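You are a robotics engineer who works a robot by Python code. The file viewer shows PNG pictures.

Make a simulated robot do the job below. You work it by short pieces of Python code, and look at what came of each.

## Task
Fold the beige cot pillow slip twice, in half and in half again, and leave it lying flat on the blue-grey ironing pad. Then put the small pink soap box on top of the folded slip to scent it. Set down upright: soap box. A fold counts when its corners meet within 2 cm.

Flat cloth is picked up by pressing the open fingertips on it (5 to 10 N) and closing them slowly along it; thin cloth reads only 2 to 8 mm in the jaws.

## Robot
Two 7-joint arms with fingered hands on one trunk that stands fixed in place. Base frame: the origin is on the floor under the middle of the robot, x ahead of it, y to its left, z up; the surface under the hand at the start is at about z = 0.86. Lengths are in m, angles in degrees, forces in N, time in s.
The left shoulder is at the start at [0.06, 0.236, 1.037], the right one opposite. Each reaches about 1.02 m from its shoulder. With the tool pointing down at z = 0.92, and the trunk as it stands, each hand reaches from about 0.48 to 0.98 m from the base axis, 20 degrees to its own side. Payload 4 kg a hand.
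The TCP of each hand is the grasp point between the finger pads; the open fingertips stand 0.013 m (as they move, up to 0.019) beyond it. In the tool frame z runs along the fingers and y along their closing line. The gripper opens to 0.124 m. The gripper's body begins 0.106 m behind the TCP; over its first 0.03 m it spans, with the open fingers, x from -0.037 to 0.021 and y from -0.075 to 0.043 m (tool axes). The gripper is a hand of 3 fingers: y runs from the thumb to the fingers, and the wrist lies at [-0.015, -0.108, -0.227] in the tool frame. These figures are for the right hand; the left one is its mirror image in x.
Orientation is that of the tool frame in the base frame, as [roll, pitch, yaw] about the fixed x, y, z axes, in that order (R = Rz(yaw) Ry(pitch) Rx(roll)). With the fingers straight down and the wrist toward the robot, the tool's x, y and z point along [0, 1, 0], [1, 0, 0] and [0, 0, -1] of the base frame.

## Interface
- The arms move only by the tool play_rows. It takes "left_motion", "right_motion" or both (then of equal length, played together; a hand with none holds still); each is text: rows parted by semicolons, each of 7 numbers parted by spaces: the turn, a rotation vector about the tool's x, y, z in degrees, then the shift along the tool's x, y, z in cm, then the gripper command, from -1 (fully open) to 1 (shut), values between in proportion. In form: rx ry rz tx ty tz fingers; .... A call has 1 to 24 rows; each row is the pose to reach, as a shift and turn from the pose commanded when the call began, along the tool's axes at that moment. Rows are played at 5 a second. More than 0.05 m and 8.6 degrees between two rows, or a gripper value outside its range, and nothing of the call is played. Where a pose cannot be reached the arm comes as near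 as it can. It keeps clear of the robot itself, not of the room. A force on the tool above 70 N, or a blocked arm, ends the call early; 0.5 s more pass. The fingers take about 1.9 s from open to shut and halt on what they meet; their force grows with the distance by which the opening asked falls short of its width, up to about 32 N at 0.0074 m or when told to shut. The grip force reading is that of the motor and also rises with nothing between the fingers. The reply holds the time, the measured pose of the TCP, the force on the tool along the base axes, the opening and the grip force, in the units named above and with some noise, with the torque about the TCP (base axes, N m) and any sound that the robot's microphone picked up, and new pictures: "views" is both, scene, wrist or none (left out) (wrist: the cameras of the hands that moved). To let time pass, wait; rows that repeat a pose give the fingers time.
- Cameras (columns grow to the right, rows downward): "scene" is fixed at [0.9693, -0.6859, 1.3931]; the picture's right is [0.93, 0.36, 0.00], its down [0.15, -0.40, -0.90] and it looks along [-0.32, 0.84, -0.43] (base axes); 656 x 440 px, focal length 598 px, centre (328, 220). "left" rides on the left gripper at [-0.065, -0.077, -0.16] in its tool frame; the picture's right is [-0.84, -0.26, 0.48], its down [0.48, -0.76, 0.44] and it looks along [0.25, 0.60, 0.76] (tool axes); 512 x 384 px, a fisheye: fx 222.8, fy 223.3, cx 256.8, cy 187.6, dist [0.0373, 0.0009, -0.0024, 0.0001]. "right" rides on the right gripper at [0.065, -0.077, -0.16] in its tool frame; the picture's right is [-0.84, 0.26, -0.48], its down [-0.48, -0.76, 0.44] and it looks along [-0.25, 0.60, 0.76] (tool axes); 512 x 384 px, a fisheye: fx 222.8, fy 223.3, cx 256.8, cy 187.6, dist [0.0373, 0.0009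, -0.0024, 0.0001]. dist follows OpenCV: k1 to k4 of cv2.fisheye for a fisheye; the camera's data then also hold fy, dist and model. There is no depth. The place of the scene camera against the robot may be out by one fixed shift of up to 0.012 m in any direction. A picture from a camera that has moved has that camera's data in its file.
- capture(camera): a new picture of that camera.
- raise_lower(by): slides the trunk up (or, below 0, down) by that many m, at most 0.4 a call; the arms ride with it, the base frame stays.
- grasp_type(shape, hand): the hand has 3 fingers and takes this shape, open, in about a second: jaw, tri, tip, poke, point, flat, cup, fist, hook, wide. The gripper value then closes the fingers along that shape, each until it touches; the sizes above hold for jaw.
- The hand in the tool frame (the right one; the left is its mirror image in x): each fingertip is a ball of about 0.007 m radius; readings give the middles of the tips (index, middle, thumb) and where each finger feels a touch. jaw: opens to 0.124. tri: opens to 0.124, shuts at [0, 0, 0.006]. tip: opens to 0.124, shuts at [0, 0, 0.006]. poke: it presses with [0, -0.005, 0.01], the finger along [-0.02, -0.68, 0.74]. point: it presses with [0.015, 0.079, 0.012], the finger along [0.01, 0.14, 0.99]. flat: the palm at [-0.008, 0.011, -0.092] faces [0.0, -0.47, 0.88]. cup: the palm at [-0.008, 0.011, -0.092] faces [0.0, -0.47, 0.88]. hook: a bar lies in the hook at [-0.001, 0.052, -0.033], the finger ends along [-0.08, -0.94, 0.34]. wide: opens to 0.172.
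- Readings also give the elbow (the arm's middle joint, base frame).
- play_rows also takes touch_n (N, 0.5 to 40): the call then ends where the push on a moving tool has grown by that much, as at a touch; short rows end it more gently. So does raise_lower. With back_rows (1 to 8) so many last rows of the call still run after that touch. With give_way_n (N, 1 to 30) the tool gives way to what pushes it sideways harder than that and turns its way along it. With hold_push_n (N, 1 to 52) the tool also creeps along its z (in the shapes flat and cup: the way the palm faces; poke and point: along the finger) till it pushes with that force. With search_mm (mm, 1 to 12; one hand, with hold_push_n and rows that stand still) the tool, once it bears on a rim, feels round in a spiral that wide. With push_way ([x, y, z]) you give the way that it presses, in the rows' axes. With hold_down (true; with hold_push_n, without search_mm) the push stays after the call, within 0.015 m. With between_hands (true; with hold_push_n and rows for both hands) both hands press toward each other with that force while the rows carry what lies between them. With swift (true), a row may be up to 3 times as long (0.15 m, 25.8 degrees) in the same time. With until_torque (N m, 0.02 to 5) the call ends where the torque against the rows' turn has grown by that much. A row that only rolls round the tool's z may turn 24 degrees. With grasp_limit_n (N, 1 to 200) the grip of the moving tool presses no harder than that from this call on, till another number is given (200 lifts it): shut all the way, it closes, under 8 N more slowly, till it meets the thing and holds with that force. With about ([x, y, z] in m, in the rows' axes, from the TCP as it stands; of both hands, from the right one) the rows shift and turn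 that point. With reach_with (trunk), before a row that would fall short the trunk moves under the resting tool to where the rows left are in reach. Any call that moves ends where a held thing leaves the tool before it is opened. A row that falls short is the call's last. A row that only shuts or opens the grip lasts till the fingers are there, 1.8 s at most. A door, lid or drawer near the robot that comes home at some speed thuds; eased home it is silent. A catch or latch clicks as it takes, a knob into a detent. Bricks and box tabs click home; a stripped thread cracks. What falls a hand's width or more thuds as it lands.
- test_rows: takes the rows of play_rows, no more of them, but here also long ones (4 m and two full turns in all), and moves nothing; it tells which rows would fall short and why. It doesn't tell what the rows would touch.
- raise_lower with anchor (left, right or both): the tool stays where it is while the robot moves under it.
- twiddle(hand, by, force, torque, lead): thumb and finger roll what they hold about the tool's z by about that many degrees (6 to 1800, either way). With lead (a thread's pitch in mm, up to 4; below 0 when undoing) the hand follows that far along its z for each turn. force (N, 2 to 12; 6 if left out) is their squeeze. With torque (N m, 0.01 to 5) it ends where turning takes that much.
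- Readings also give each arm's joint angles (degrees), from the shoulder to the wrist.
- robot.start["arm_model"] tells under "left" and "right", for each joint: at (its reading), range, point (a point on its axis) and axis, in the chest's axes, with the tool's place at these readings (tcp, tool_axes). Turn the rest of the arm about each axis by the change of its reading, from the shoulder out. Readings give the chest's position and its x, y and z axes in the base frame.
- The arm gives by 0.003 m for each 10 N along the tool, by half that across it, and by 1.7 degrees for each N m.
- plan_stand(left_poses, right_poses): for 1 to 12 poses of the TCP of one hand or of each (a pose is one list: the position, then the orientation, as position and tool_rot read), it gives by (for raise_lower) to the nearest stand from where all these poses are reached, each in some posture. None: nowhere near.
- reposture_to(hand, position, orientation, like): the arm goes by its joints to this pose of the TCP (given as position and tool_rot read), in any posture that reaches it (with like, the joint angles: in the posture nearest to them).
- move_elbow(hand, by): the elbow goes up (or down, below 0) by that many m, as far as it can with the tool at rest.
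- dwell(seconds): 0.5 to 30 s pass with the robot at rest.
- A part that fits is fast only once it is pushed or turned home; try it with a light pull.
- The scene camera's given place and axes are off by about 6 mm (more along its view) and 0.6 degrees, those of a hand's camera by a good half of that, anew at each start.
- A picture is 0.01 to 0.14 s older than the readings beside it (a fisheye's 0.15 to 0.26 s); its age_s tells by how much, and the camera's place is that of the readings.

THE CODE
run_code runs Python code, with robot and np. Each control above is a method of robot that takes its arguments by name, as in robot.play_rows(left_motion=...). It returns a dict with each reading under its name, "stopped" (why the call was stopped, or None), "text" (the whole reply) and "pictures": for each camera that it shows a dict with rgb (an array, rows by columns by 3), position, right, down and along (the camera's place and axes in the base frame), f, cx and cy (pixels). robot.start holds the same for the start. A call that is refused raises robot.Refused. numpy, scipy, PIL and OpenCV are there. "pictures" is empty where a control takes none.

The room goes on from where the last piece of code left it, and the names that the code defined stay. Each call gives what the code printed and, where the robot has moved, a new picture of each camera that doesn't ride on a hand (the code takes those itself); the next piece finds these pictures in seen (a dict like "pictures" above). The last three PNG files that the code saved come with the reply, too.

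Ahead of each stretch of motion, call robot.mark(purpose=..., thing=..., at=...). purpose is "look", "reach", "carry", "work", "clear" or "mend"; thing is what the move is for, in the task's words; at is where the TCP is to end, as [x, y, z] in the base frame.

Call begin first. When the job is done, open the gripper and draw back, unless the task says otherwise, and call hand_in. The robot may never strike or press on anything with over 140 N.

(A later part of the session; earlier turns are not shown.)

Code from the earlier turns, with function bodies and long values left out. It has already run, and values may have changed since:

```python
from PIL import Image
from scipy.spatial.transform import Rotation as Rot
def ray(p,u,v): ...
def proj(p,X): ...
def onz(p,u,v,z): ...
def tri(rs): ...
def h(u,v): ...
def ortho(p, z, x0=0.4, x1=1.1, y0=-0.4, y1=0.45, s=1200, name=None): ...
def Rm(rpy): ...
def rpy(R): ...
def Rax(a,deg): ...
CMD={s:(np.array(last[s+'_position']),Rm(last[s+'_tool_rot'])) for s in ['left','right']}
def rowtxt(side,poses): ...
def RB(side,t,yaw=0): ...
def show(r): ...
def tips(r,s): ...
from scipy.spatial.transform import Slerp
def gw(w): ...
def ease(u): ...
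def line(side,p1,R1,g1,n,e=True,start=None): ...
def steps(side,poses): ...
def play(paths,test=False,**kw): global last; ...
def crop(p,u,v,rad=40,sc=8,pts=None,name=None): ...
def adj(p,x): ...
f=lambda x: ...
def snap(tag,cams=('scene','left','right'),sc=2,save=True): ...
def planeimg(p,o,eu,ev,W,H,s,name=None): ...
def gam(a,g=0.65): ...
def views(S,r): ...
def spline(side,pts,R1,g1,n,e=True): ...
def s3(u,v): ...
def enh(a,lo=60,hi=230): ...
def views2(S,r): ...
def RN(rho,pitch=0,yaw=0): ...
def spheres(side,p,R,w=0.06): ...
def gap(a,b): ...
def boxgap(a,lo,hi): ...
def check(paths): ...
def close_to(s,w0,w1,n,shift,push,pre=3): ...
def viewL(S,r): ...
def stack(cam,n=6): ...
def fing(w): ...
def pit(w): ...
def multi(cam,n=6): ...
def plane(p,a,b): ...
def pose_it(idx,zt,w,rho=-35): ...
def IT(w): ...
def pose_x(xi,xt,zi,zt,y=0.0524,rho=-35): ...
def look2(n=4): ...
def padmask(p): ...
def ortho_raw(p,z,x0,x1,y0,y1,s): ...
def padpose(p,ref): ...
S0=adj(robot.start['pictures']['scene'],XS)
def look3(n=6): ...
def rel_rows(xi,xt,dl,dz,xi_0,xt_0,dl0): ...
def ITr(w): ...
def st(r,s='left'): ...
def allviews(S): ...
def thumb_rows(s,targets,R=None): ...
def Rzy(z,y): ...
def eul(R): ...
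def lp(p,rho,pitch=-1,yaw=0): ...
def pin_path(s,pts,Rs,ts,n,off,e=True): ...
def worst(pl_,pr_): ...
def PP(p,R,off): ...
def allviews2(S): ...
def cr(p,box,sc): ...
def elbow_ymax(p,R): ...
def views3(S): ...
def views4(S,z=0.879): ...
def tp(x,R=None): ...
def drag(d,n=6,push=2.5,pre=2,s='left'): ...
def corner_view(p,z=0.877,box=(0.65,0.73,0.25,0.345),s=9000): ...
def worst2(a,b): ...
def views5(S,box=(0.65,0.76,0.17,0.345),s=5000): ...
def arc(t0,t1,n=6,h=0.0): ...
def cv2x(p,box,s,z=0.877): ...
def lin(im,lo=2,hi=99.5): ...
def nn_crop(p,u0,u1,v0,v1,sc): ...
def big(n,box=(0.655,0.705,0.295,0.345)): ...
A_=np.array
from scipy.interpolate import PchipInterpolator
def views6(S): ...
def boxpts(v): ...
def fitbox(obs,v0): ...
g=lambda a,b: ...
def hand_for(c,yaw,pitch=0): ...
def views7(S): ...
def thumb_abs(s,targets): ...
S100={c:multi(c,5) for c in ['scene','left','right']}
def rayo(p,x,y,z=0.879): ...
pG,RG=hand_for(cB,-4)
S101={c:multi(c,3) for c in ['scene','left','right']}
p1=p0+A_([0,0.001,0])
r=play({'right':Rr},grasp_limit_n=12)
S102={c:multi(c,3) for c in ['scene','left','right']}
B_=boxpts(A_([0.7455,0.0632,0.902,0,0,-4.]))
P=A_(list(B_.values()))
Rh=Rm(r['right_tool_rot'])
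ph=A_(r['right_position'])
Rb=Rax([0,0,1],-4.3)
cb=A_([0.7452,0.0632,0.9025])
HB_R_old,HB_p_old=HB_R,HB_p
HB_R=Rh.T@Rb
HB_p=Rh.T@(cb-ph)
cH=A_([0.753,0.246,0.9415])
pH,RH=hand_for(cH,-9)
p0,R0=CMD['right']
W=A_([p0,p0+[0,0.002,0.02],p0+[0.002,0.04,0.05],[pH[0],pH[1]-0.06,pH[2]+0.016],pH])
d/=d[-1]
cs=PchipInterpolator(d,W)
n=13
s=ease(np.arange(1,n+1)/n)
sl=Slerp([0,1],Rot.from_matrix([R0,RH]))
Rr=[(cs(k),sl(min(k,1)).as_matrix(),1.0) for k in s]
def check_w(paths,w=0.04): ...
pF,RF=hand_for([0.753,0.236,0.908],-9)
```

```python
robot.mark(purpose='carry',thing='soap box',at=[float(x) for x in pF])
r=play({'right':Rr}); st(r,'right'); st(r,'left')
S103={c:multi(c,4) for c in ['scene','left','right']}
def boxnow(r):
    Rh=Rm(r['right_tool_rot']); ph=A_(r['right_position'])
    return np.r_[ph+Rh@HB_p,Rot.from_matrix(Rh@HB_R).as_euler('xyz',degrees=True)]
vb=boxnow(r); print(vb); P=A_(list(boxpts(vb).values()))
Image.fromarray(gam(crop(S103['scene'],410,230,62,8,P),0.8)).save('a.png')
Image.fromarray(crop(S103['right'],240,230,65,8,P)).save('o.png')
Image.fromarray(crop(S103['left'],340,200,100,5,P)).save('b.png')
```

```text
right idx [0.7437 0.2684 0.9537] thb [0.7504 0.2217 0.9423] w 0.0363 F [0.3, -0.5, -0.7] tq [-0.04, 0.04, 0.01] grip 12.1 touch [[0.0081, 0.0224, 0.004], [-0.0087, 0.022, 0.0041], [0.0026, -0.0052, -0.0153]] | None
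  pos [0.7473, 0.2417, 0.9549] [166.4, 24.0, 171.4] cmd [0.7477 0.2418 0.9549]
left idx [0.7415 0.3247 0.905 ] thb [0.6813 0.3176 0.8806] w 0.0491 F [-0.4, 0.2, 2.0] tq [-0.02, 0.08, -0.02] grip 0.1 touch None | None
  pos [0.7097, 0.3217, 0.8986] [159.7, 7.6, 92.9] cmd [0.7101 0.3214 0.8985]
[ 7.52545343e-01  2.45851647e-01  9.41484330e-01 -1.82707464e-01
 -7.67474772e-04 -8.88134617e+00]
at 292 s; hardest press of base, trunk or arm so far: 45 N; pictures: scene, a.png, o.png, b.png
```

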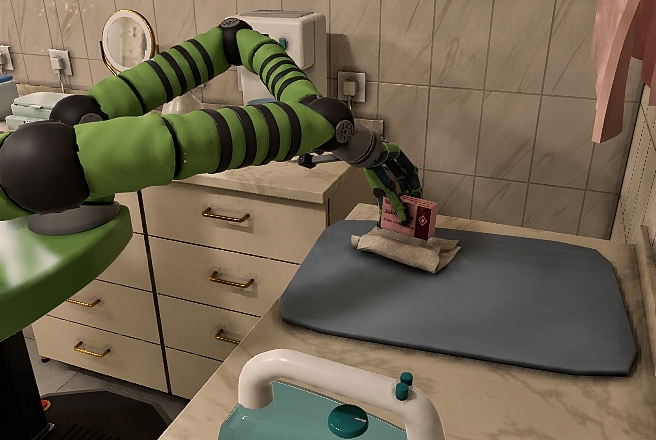

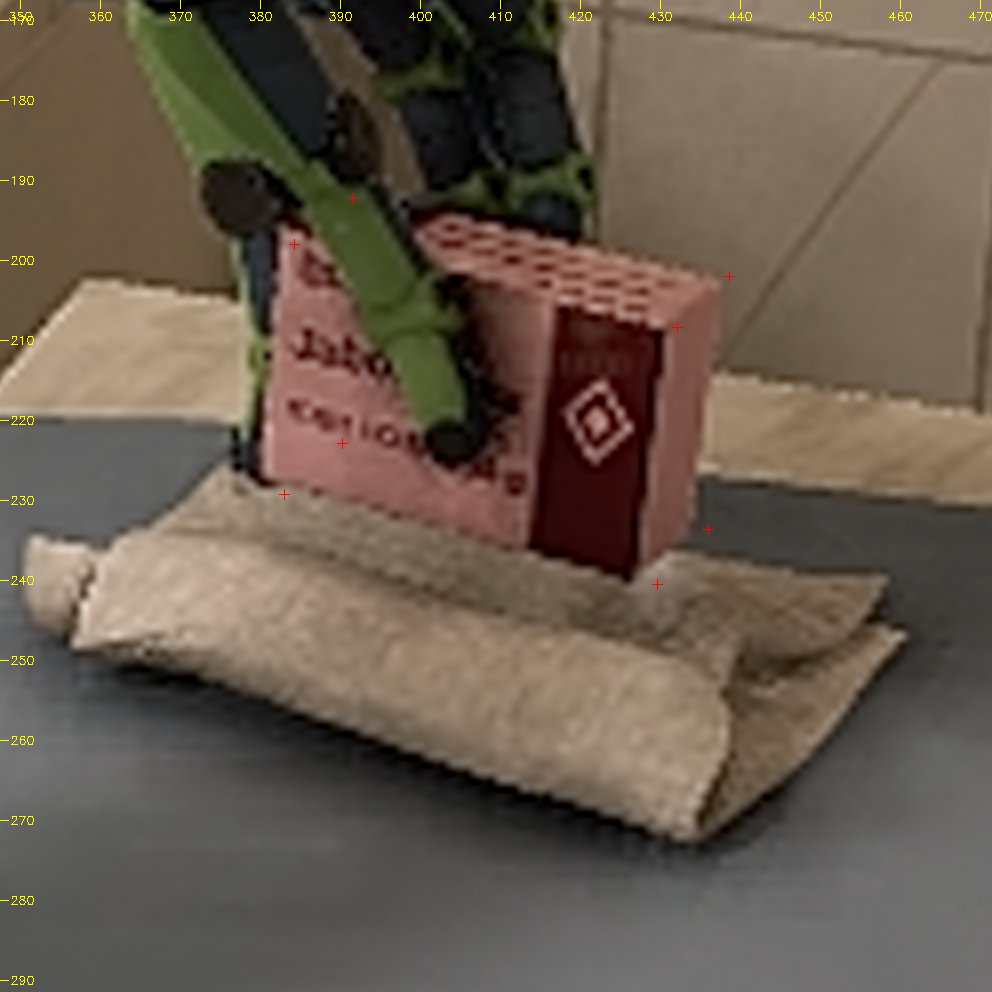

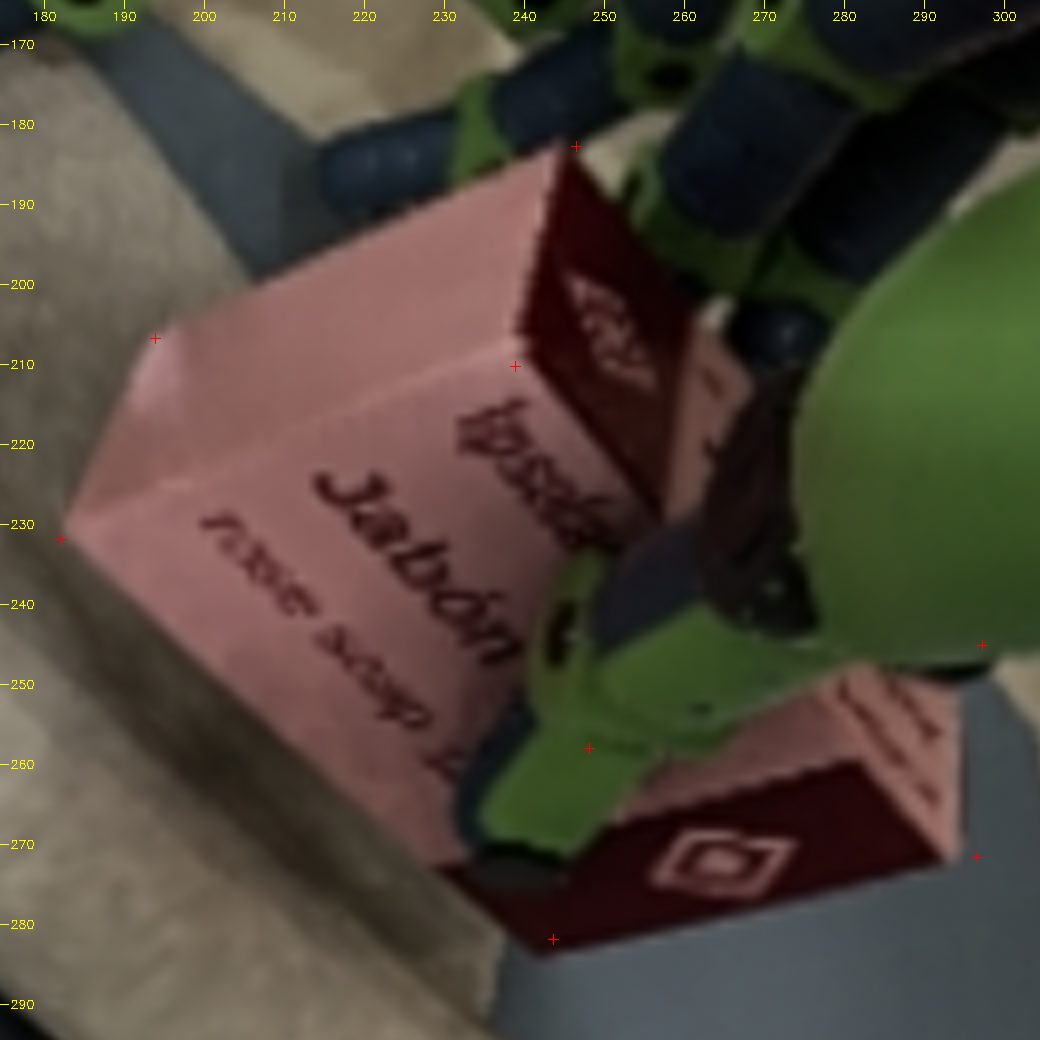

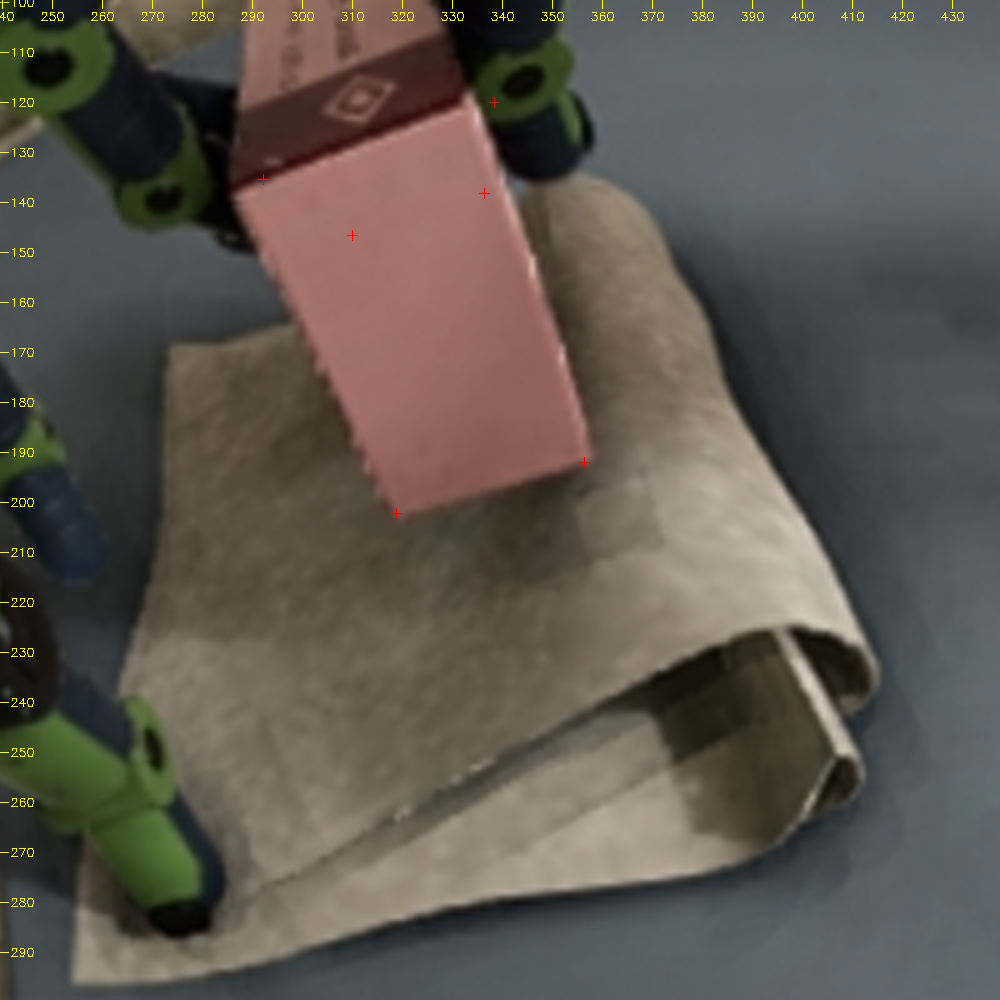

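```python
obs=[(S103['left'],k,uv) for k,uv in [((-1,1,-1),(318.5,202.8)),((-1,-1,-1),(358,192)),((-1,1,1),(286,137.5)),((-1,-1,1),(333.5,118))]]
obs+=[(S103['right'],k,uv) for k,uv in [((-1,-1,-1),(182.5,230.5)),((-1,1,-1),(195,205)),((-1,1,1),(245,182)),((-1,-1,1),(239.5,207)),((1,-1,-1),(242,284)),((1,-1,1),(294.5,272))]]
obs+=[(S103['scene'],k,uv) for k,uv in [((-1,-1,-1),(380.3,227.5)),((1,-1,-1),(427,240)),((1,-1,1),(430.5,208.5)),((1,1,1),(437.5,202.7)),((1,1,-1),(434,234))]]
v,res=fitbox(obs,vb); print(np.round(v,4),np.round(res,1))
Rh=Rm(r['right_tool_rot']); ph=A_(r['right_position'])
HB_R=Rh.T@Rot.from_euler('xyz',v[3:],degrees=True).as_matrix(); HB_p=Rh.T@(v[:3]-ph)
print(hand_for([0.753,0.236,0.908],-9)[0],Rot.from_matrix(hand_for([0.753,0.236,0.908],-9)[1]).as_euler('xyz',degrees=True))
```

```text
[  0.7511   0.2455   0.9418  -2.8951   1.0328 -11.19  ] [ 0.5  0.2 -1.   0.3  2.2 -1.1  0.4  1.7 -1.1 -0.8 -1.9  0.9  2.3 -1.5
  1.1 -1.4 -0.3 -0.   1.6 -0.2  1.5  0.6  0.5  0.9  0.7 -0.2  0.8  0.2
  0.5  0.9]
[0.74899707 0.23143025 0.92084823] [163.25674956  25.1294658  172.25684288]
at 292 s; hardest press of base, trunk or arm so far: 45 N; pictures: none, as the robot has not moved
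```

```python
p0,R0=CMD['right']
tg=[([0.7515,0.2452,0.938],0.4),([0.752,0.2445,0.931],0.8),([0.7525,0.2425,0.924],1),([0.753,0.240,0.918],1),([0.753,0.238,0.914],1),([0.753,0.237,0.912],1)]
_,RF=hand_for([0.753,0.237,0.912],-11)
sl=Slerp([0,1],Rot.from_matrix([R0,RF]))
Rr=[]
for c_,k in tg:
    R_=sl(k).as_matrix(); Rr.append((A_(c_)-R_@HB_p,R_,1.0))
Rr.append(Rr[-1])
check_w({'right':Rr})
robot.mark(purpose='carry',thing='soap box',at=[float(x) for x in Rr[-1][0]-[0,0,0.004]])
r=play({'right':Rr}); st(r,'right'); st(r,'left'); print(r.get('right_mean force'))
def views9(S):
    a=ortho(S['left'],0.879,0.64,0.88,0.14,0.37,3500); b=ortho(S['right'],0.879,0.64,0.88,0.14,0.37,3500)
    Image.fromarray(gam(np.hstack([a,b]),0.8)).save('o.png')
    Image.fromarray(gam(crop(S['scene'],410,240,62,8),0.8)).save('a.png')
    Image.fromarray(crop(S['left'],340,215,100,5)).save('b.png')
S104={c:multi(c,4) for c in ['scene','left','right']}; views9(S104)
```

```text
hands [0.03  0.031 0.034 0.036 0.037 0.037 0.037]
right {'soap': np.float64(0.076), 'iron': np.float64(0.255), 'handle': np.float64(0.262)} top(body) 0.056
right idx [0.7455 0.2614 0.9257] thb [0.7527 0.2154 0.9124] w 0.0363 F [0.2, -0.1, -0.5] tq [0.02, 0.01, -0.01] grip 12.0 touch [[0.0081, 0.0223, 0.0039], [-0.0099, 0.0215, 0.0037], [0.0025, -0.0063, -0.0149]] | None
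  pos [0.7492, 0.2347, 0.9258] [163.1, 25.2, 170.3] cmd [0.7488 0.2326 0.9248]
left idx [0.7415 0.3247 0.905 ] thb [0.6813 0.3176 0.8806] w 0.0489 F [1.2, -0.2, 2.1] tq [-0.04, 0.02, 0.01] grip 0.1 touch None | None
  pos [0.7097, 0.3217, 0.8986] [159.7, 7.6, 92.9] cmd [0.7101 0.3214 0.8985]
None
at 294 s; hardest press of base, trunk or arm so far: 45 N; pictures: scene, o.png, a.png, b.png
```

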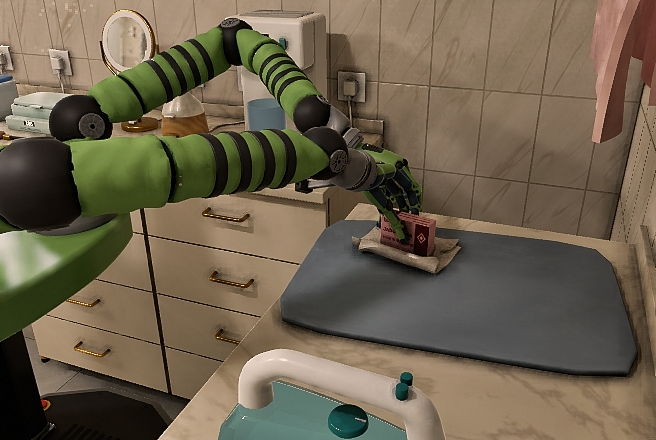

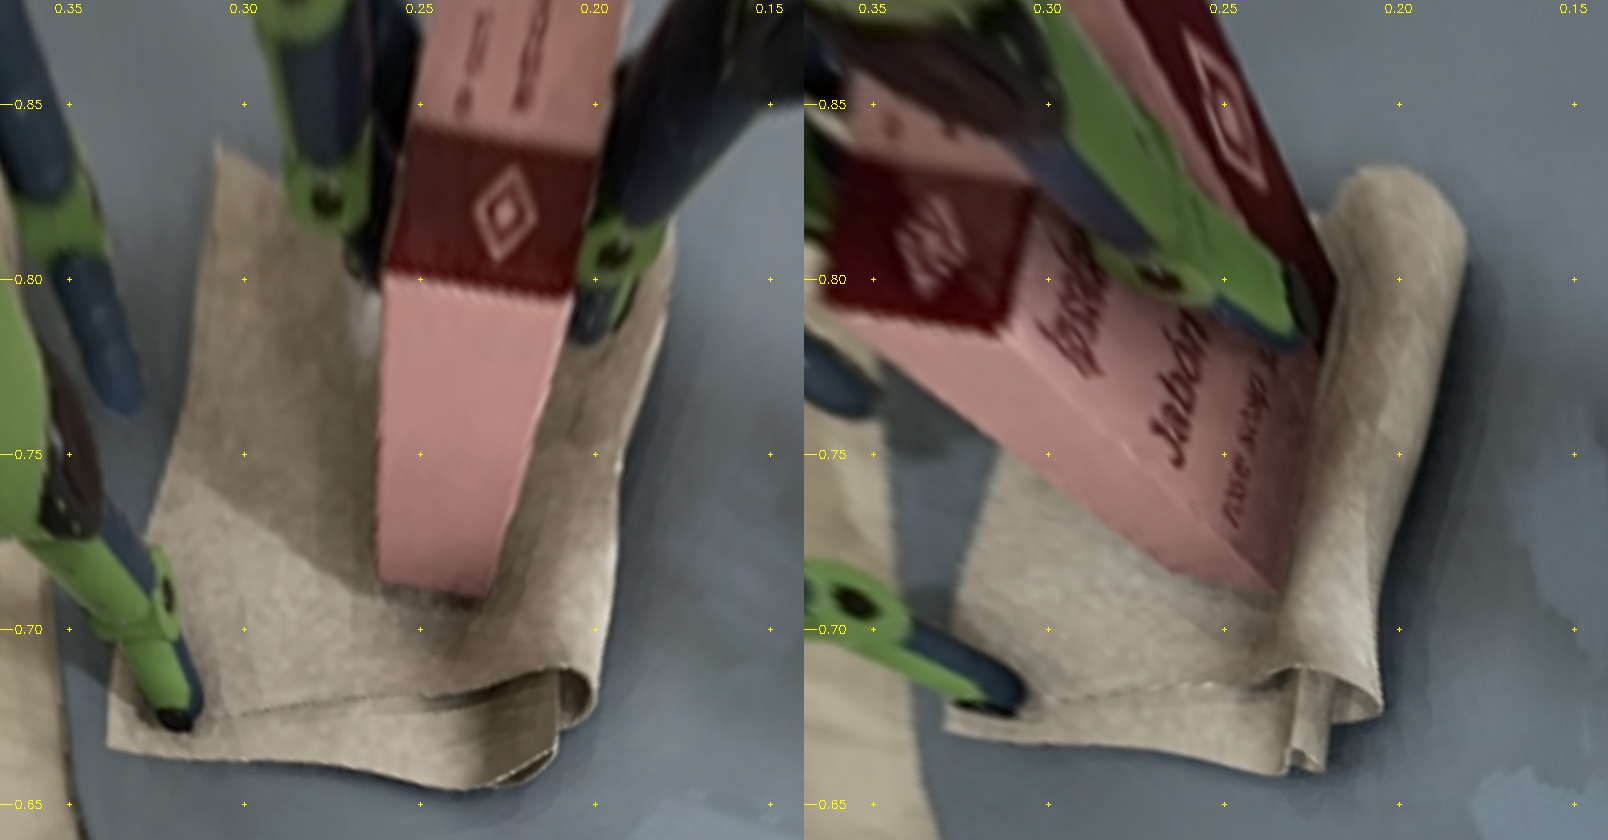

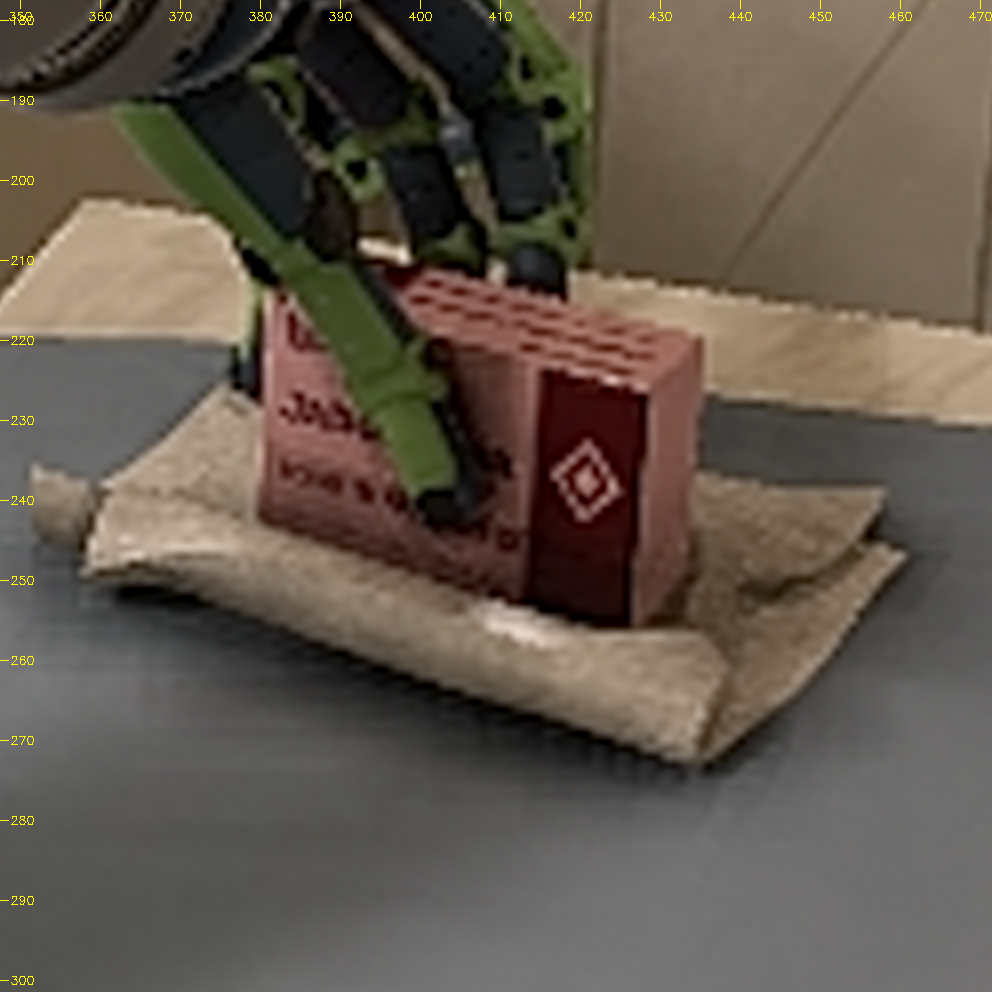

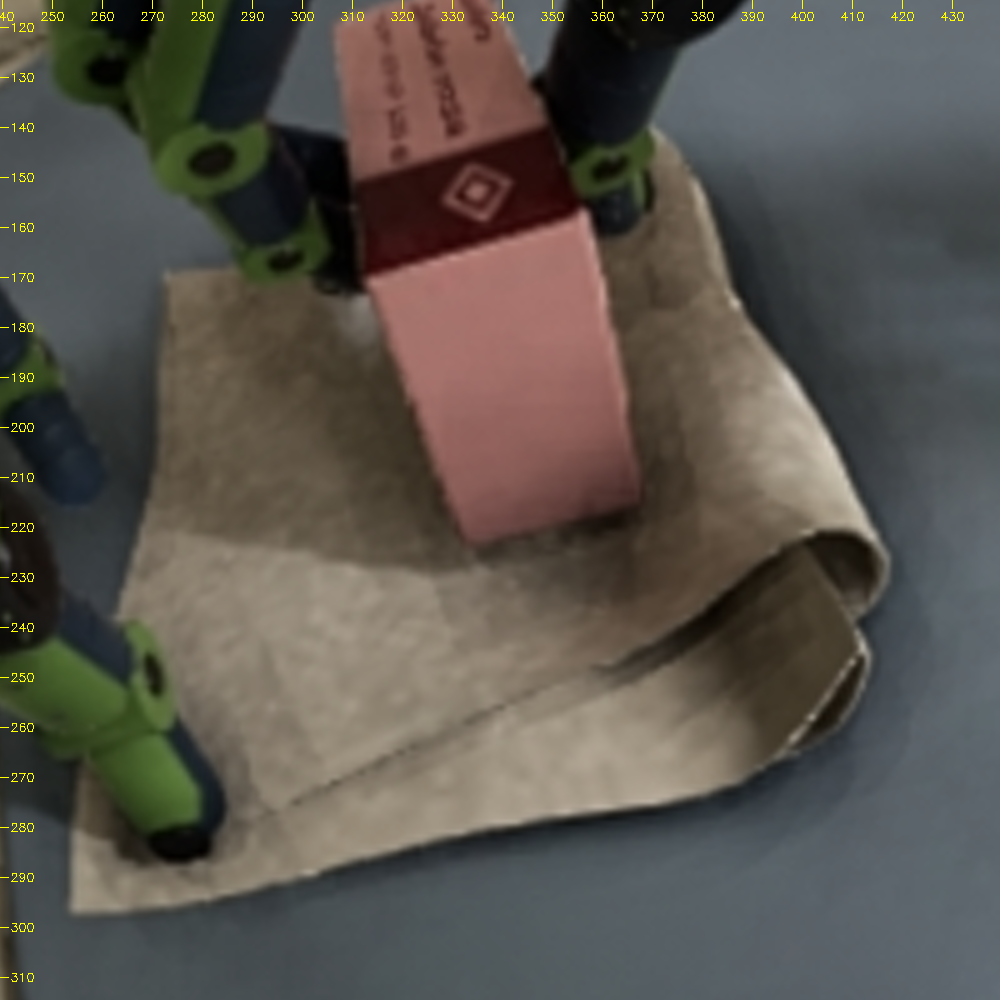

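```python
print(np.round(boxnow(r),4))
tg=[([0.753,0.2362,0.9102],-11.5),([0.753,0.235,0.9088],-12.3),([0.753,0.2335,0.9082],-13.3),([0.753,0.2325,0.908],-14),([0.753,0.2325,0.908],-14),([0.753,0.2325,0.908],-14)]
Rr=[(*hand_for(c_,y_),1.0) for c_,y_ in tg]
robot.mark(purpose='carry',thing='soap box',at=[float(x) for x in Rr[-1][0]])
r=play({'right':Rr}); st(r,'right'); st(r,'left'); print(r.get('right_mean force')); print(np.round(boxnow(r),4))
S105={c:multi(c,4) for c in ['scene','left','right']}; views9(S105)
```

```text
[  0.7534   0.2392   0.913    0.1433  -0.0675 -10.8903]
right idx [0.7469 0.2596 0.9199] thb [0.7516 0.2125 0.9075] w 0.0352 F [1.7, 1.9, 2.0] tq [0.06, 0.01, 0.0] grip 11.8 touch [[0.0085, 0.0218, 0.0036], [-0.0094, 0.0218, 0.0051], [0.003, -0.0054, -0.0144]] | None
  pos [0.7488, 0.2308, 0.9216] [162.9, 25.0, 167.1] cmd [0.7486 0.2283 0.9208]
left idx [0.7414 0.3248 0.9049] thb [0.6812 0.3176 0.8806] w 0.0489 F [-0.8, 0.0, 2.8] tq [-0.02, 0.08, 0.05] grip 0.2 touch None | None
  pos [0.7096, 0.3217, 0.8986] [159.8, 7.6, 93.1] cmd [0.7101 0.3214 0.8985]
[0.8, 1.71, 1.85]
[  0.7532   0.2351   0.9088   0.3204   0.1361 -14.0053]
at 296 s; hardest press of base, trunk or arm so far: 45 N; pictures: scene, o.png, a.png, b.png
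```

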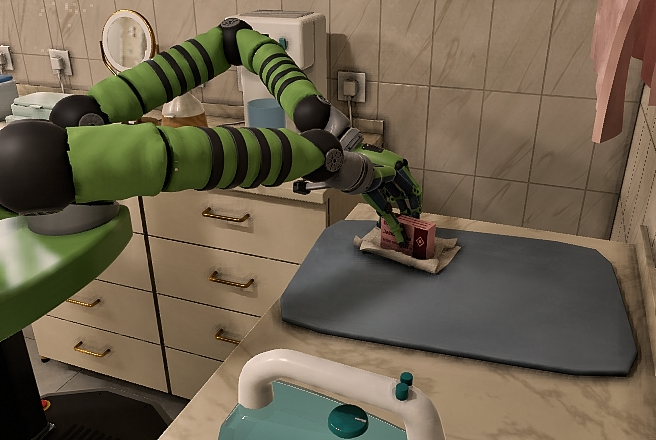

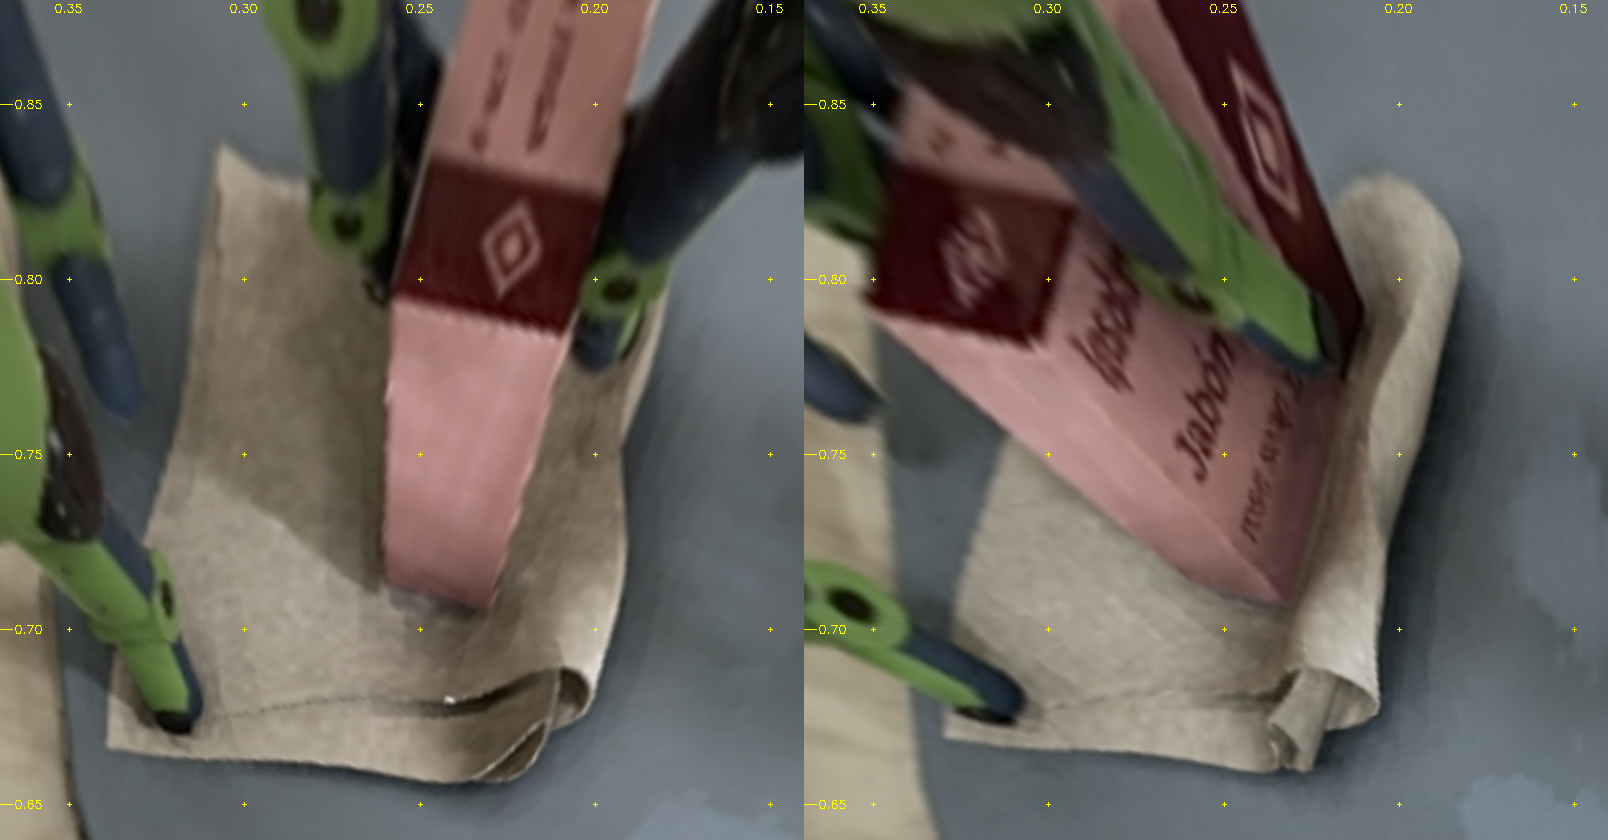

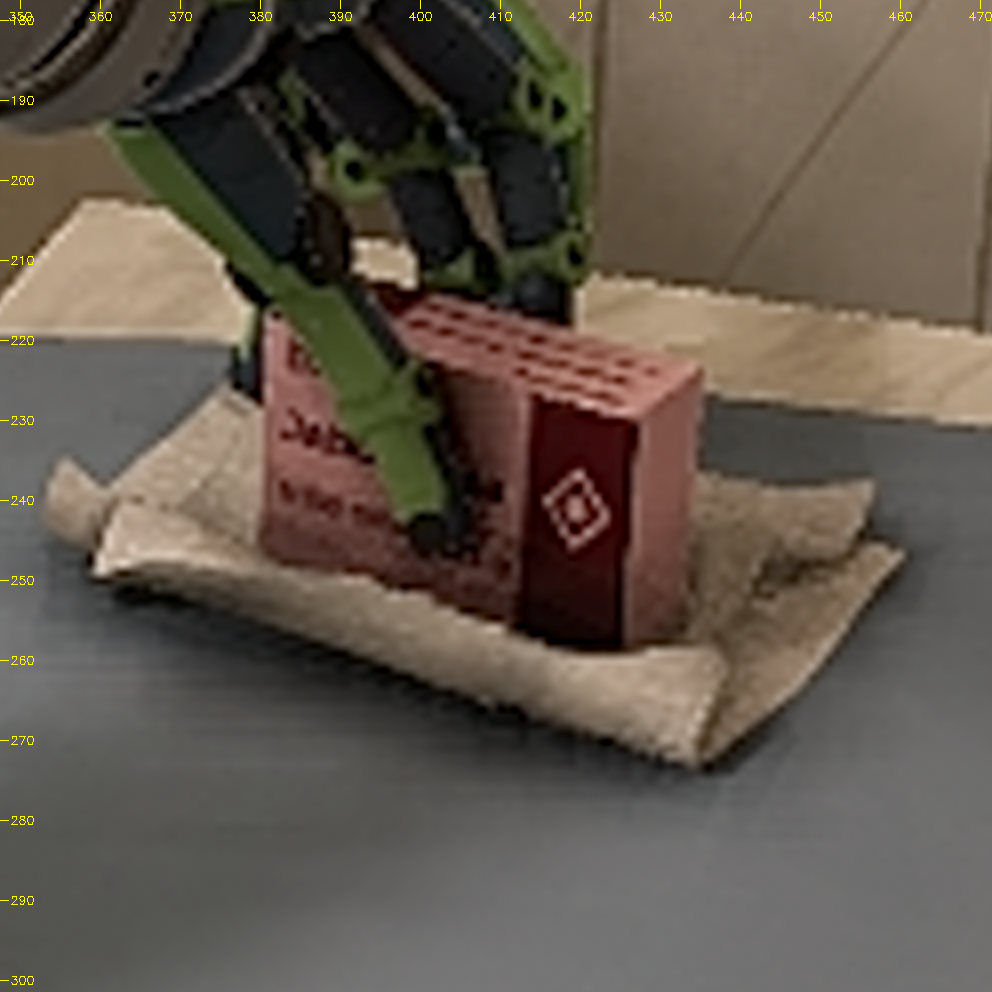

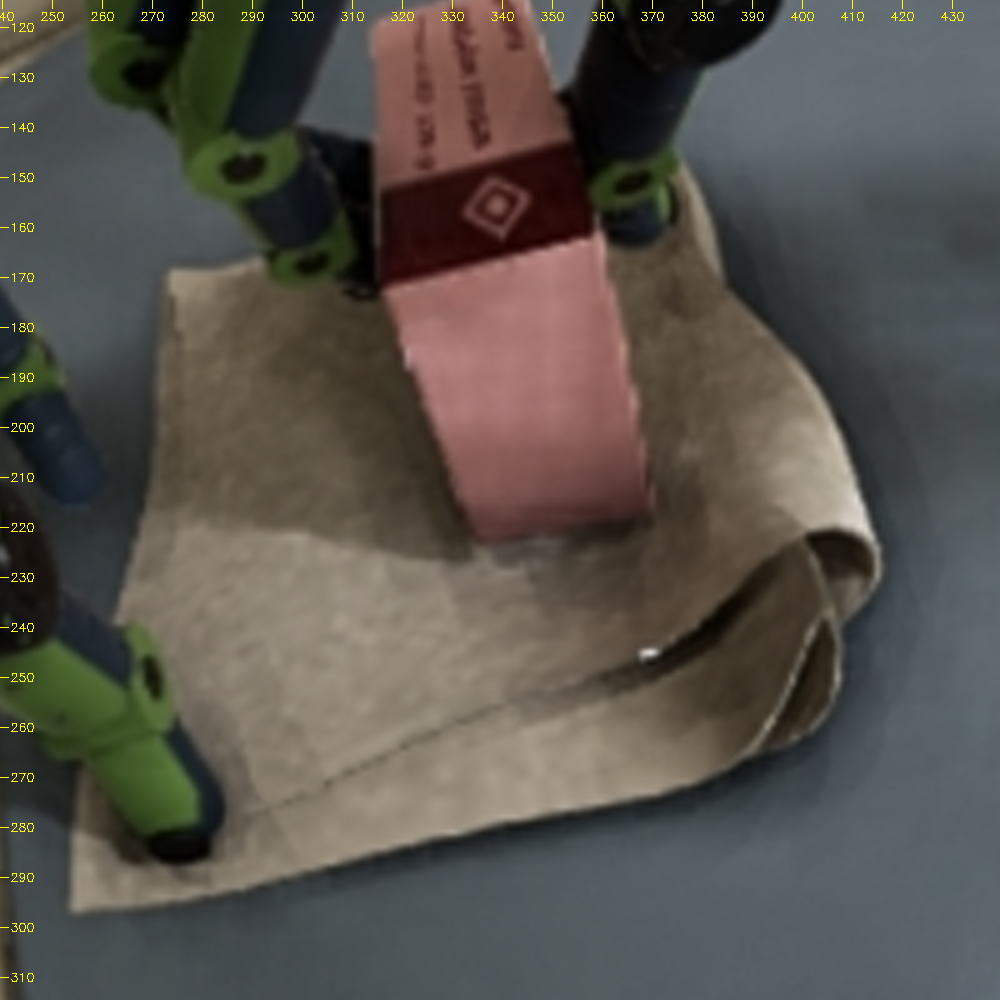

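```python
S=S105
Cc,e=tri([ray(S['scene'],457,237.3),ray(S['left'],273.5,168.3)]); print('C',Cc.round(4),np.round(e,4))
print('C before',tri([ray(S100['scene'],459.5,239.4),ray(S100['left'],273.3,168.3)])[0].round(4))
for z in [0.873,0.875]:
    D=onz(S['scene'],461,247,z); print(z,D.round(4),np.linalg.norm(D-Cc).round(4),np.linalg.norm((D-Cc)[:2]).round(4))
print('far crest',tri([ray(S['scene'],436,258.5),rayo(S['right'],0.830,0.203)]))
print('near L crest',tri([ray(S['scene'],362.5,240.5),ray(S['left'],405,221),rayo(S['right'],0.689,0.225)]))
print('near T tip',tri([ray(S['scene'],355.5,234.5),rayo(S['right'],0.677,0.237)]))
box=(0.65,0.73,0.27,0.36)
Image.fromarray(np.hstack([corner_view(S['left'],0.878,box,8500),corner_view(S['right'],0.878,box,8500)])).save('b.png')
Image.fromarray(gam(S['right']['rgb'],0.85)).resize((1280,960),Image.LANCZOS).save('o.png')
ortho(S0,0.874,0.45,1.0,-0.1,0.42,1700,name='a.png');
```

```text
C [0.8276 0.3048 0.8854] [0.0003 0.0003]
C before [0.8327 0.3049 0.8826]
0.873 [0.8378 0.293  0.873 ] 0.02 0.0156
0.875 [0.8383 0.2892 0.875 ] 0.0216 0.019
far crest (array([0.81053506, 0.19789413, 0.89219064]), [np.float64(0.0014320285352133722), np.float64(0.00143202853521322)])
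near L crest (array([0.67734799, 0.21306555, 0.8960703 ]), [np.float64(0.0004273307332473319), np.float64(0.0009987464635727767), np.float64(0.0013779504147617531)])
near T tip (array([0.66336288, 0.21719113, 0.90410611]), [np.float64(0.0012122347378153689), np.float64(0.0012122347378154782)])
at 296 s; hardest press of base, trunk or arm so far: 45 N; pictures: b.png, o.png, a.png
```

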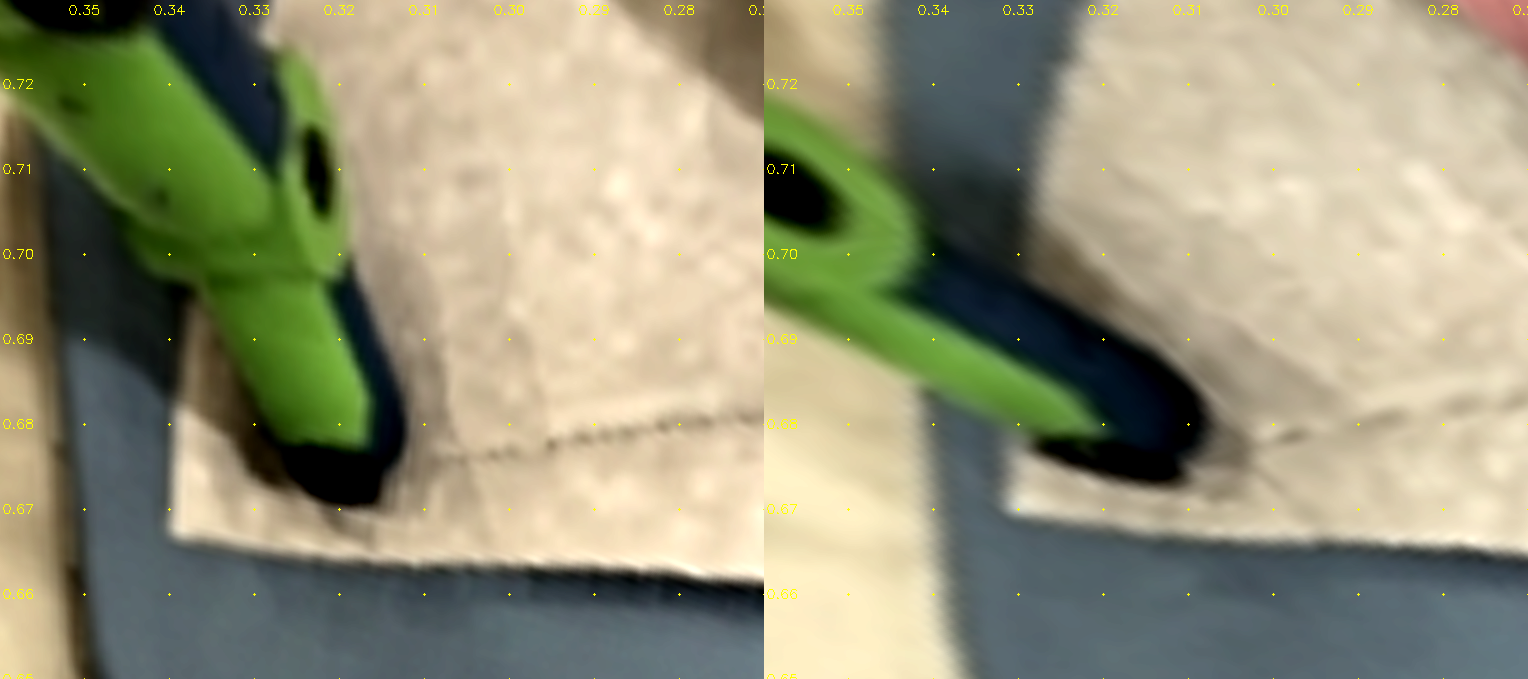

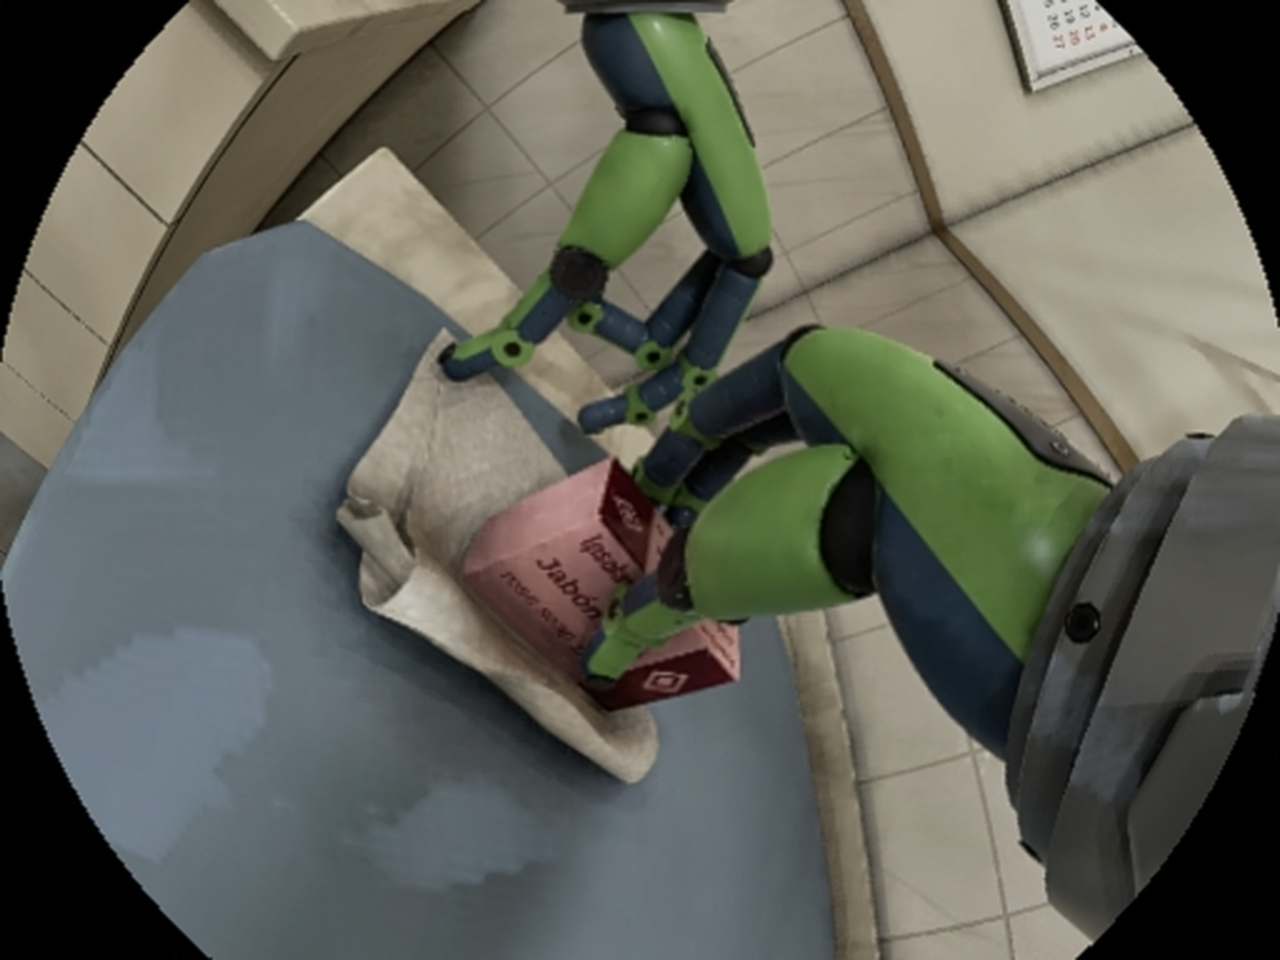

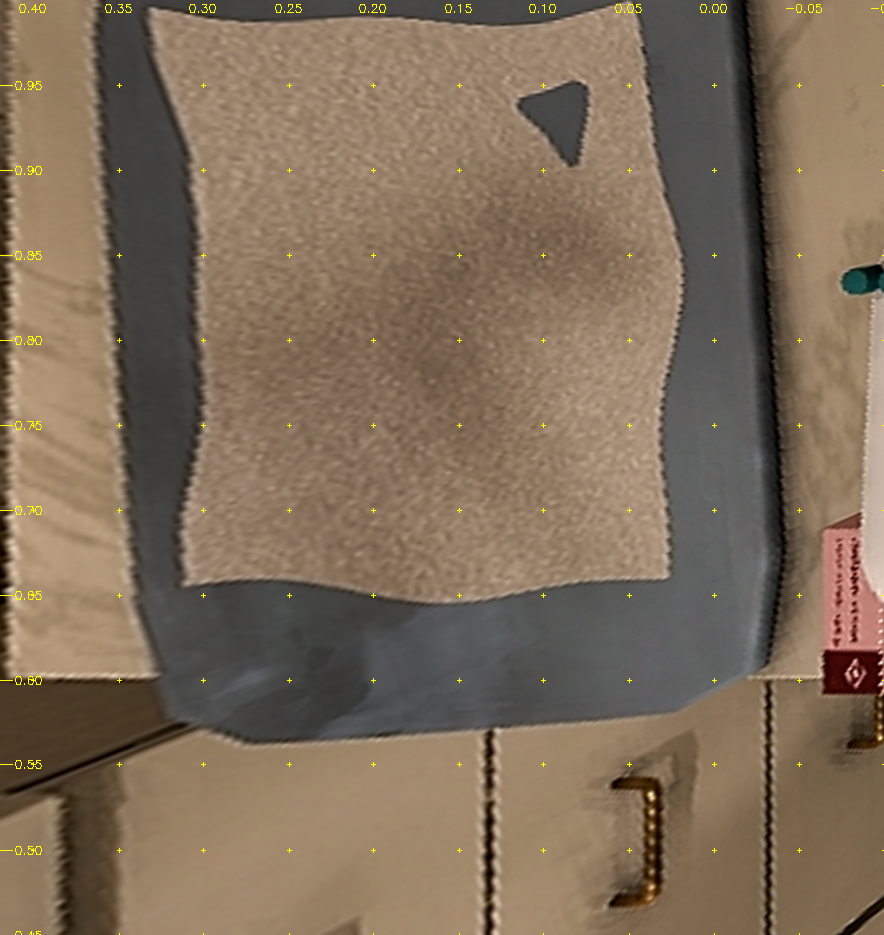

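```python
print('T tip S103',tri([ray(S103['scene'],351,234.5),ray(S103['left'],409,250)]))
print('L crest S103',tri([ray(S103['scene'],362,235),ray(S103['left'],400,225)]))
print('T tip S104',tri([ray(S104['scene'],351.5,236),ray(S104['left'],412,245),rayo(S104['right'],0.666,0.228)]))
print('L crest S104',tri([ray(S104['scene'],362,240),ray(S104['left'],406,221),rayo(S104['right'],0.690,0.228)]))
print('T tip S105',tri([ray(S105['scene'],355.5,234.5),ray(S105['left'],404,238)]))
print('C S104',tri([ray(S104['scene'],458.6,238.5),ray(S104['left'],272.5,168.5)])[0].round(4))
ims=[gam(crop(S_['scene'],448,250,20,14),0.7) for S_ in [S103,S104,S105]]
ims2=[gam(crop(S_['scene'],365,242,20,14),0.7) for S_ in [S103,S104,S105]]
Image.fromarray(np.vstack([np.hstack(ims),np.hstack(ims2)])).save('a.png')
```

```text
T tip S103 (array([0.65243769, 0.22263023, 0.89866953]), [np.float64(0.00023422669924145803), np.float64(0.00023422669924140225)])
L crest S103 (array([0.67244532, 0.22045797, 0.90167426]), [np.float64(0.001152995501262196), np.float64(0.0011529955012620568)])
T tip S104 (array([0.65685016, 0.21690647, 0.89767903]), [np.float64(0.00203658064976393), np.float64(0.0019229076765478529), np.float64(0.0028633610959550213)])
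L crest S104 (array([0.67694404, 0.21302264, 0.89777756]), [np.float64(0.0012809529341250452), np.float64(0.0016873472421945809), np.float64(0.0028548294239769826)])
T tip S105 (array([0.66095222, 0.22214135, 0.90038267]), [np.float64(0.00011165963511108694), np.float64(0.00011165963511106473)])
C S104 [0.8308 0.3061 0.8836]
at 296 s; hardest press of base, trunk or arm so far: 45 N; pictures: a.png
```

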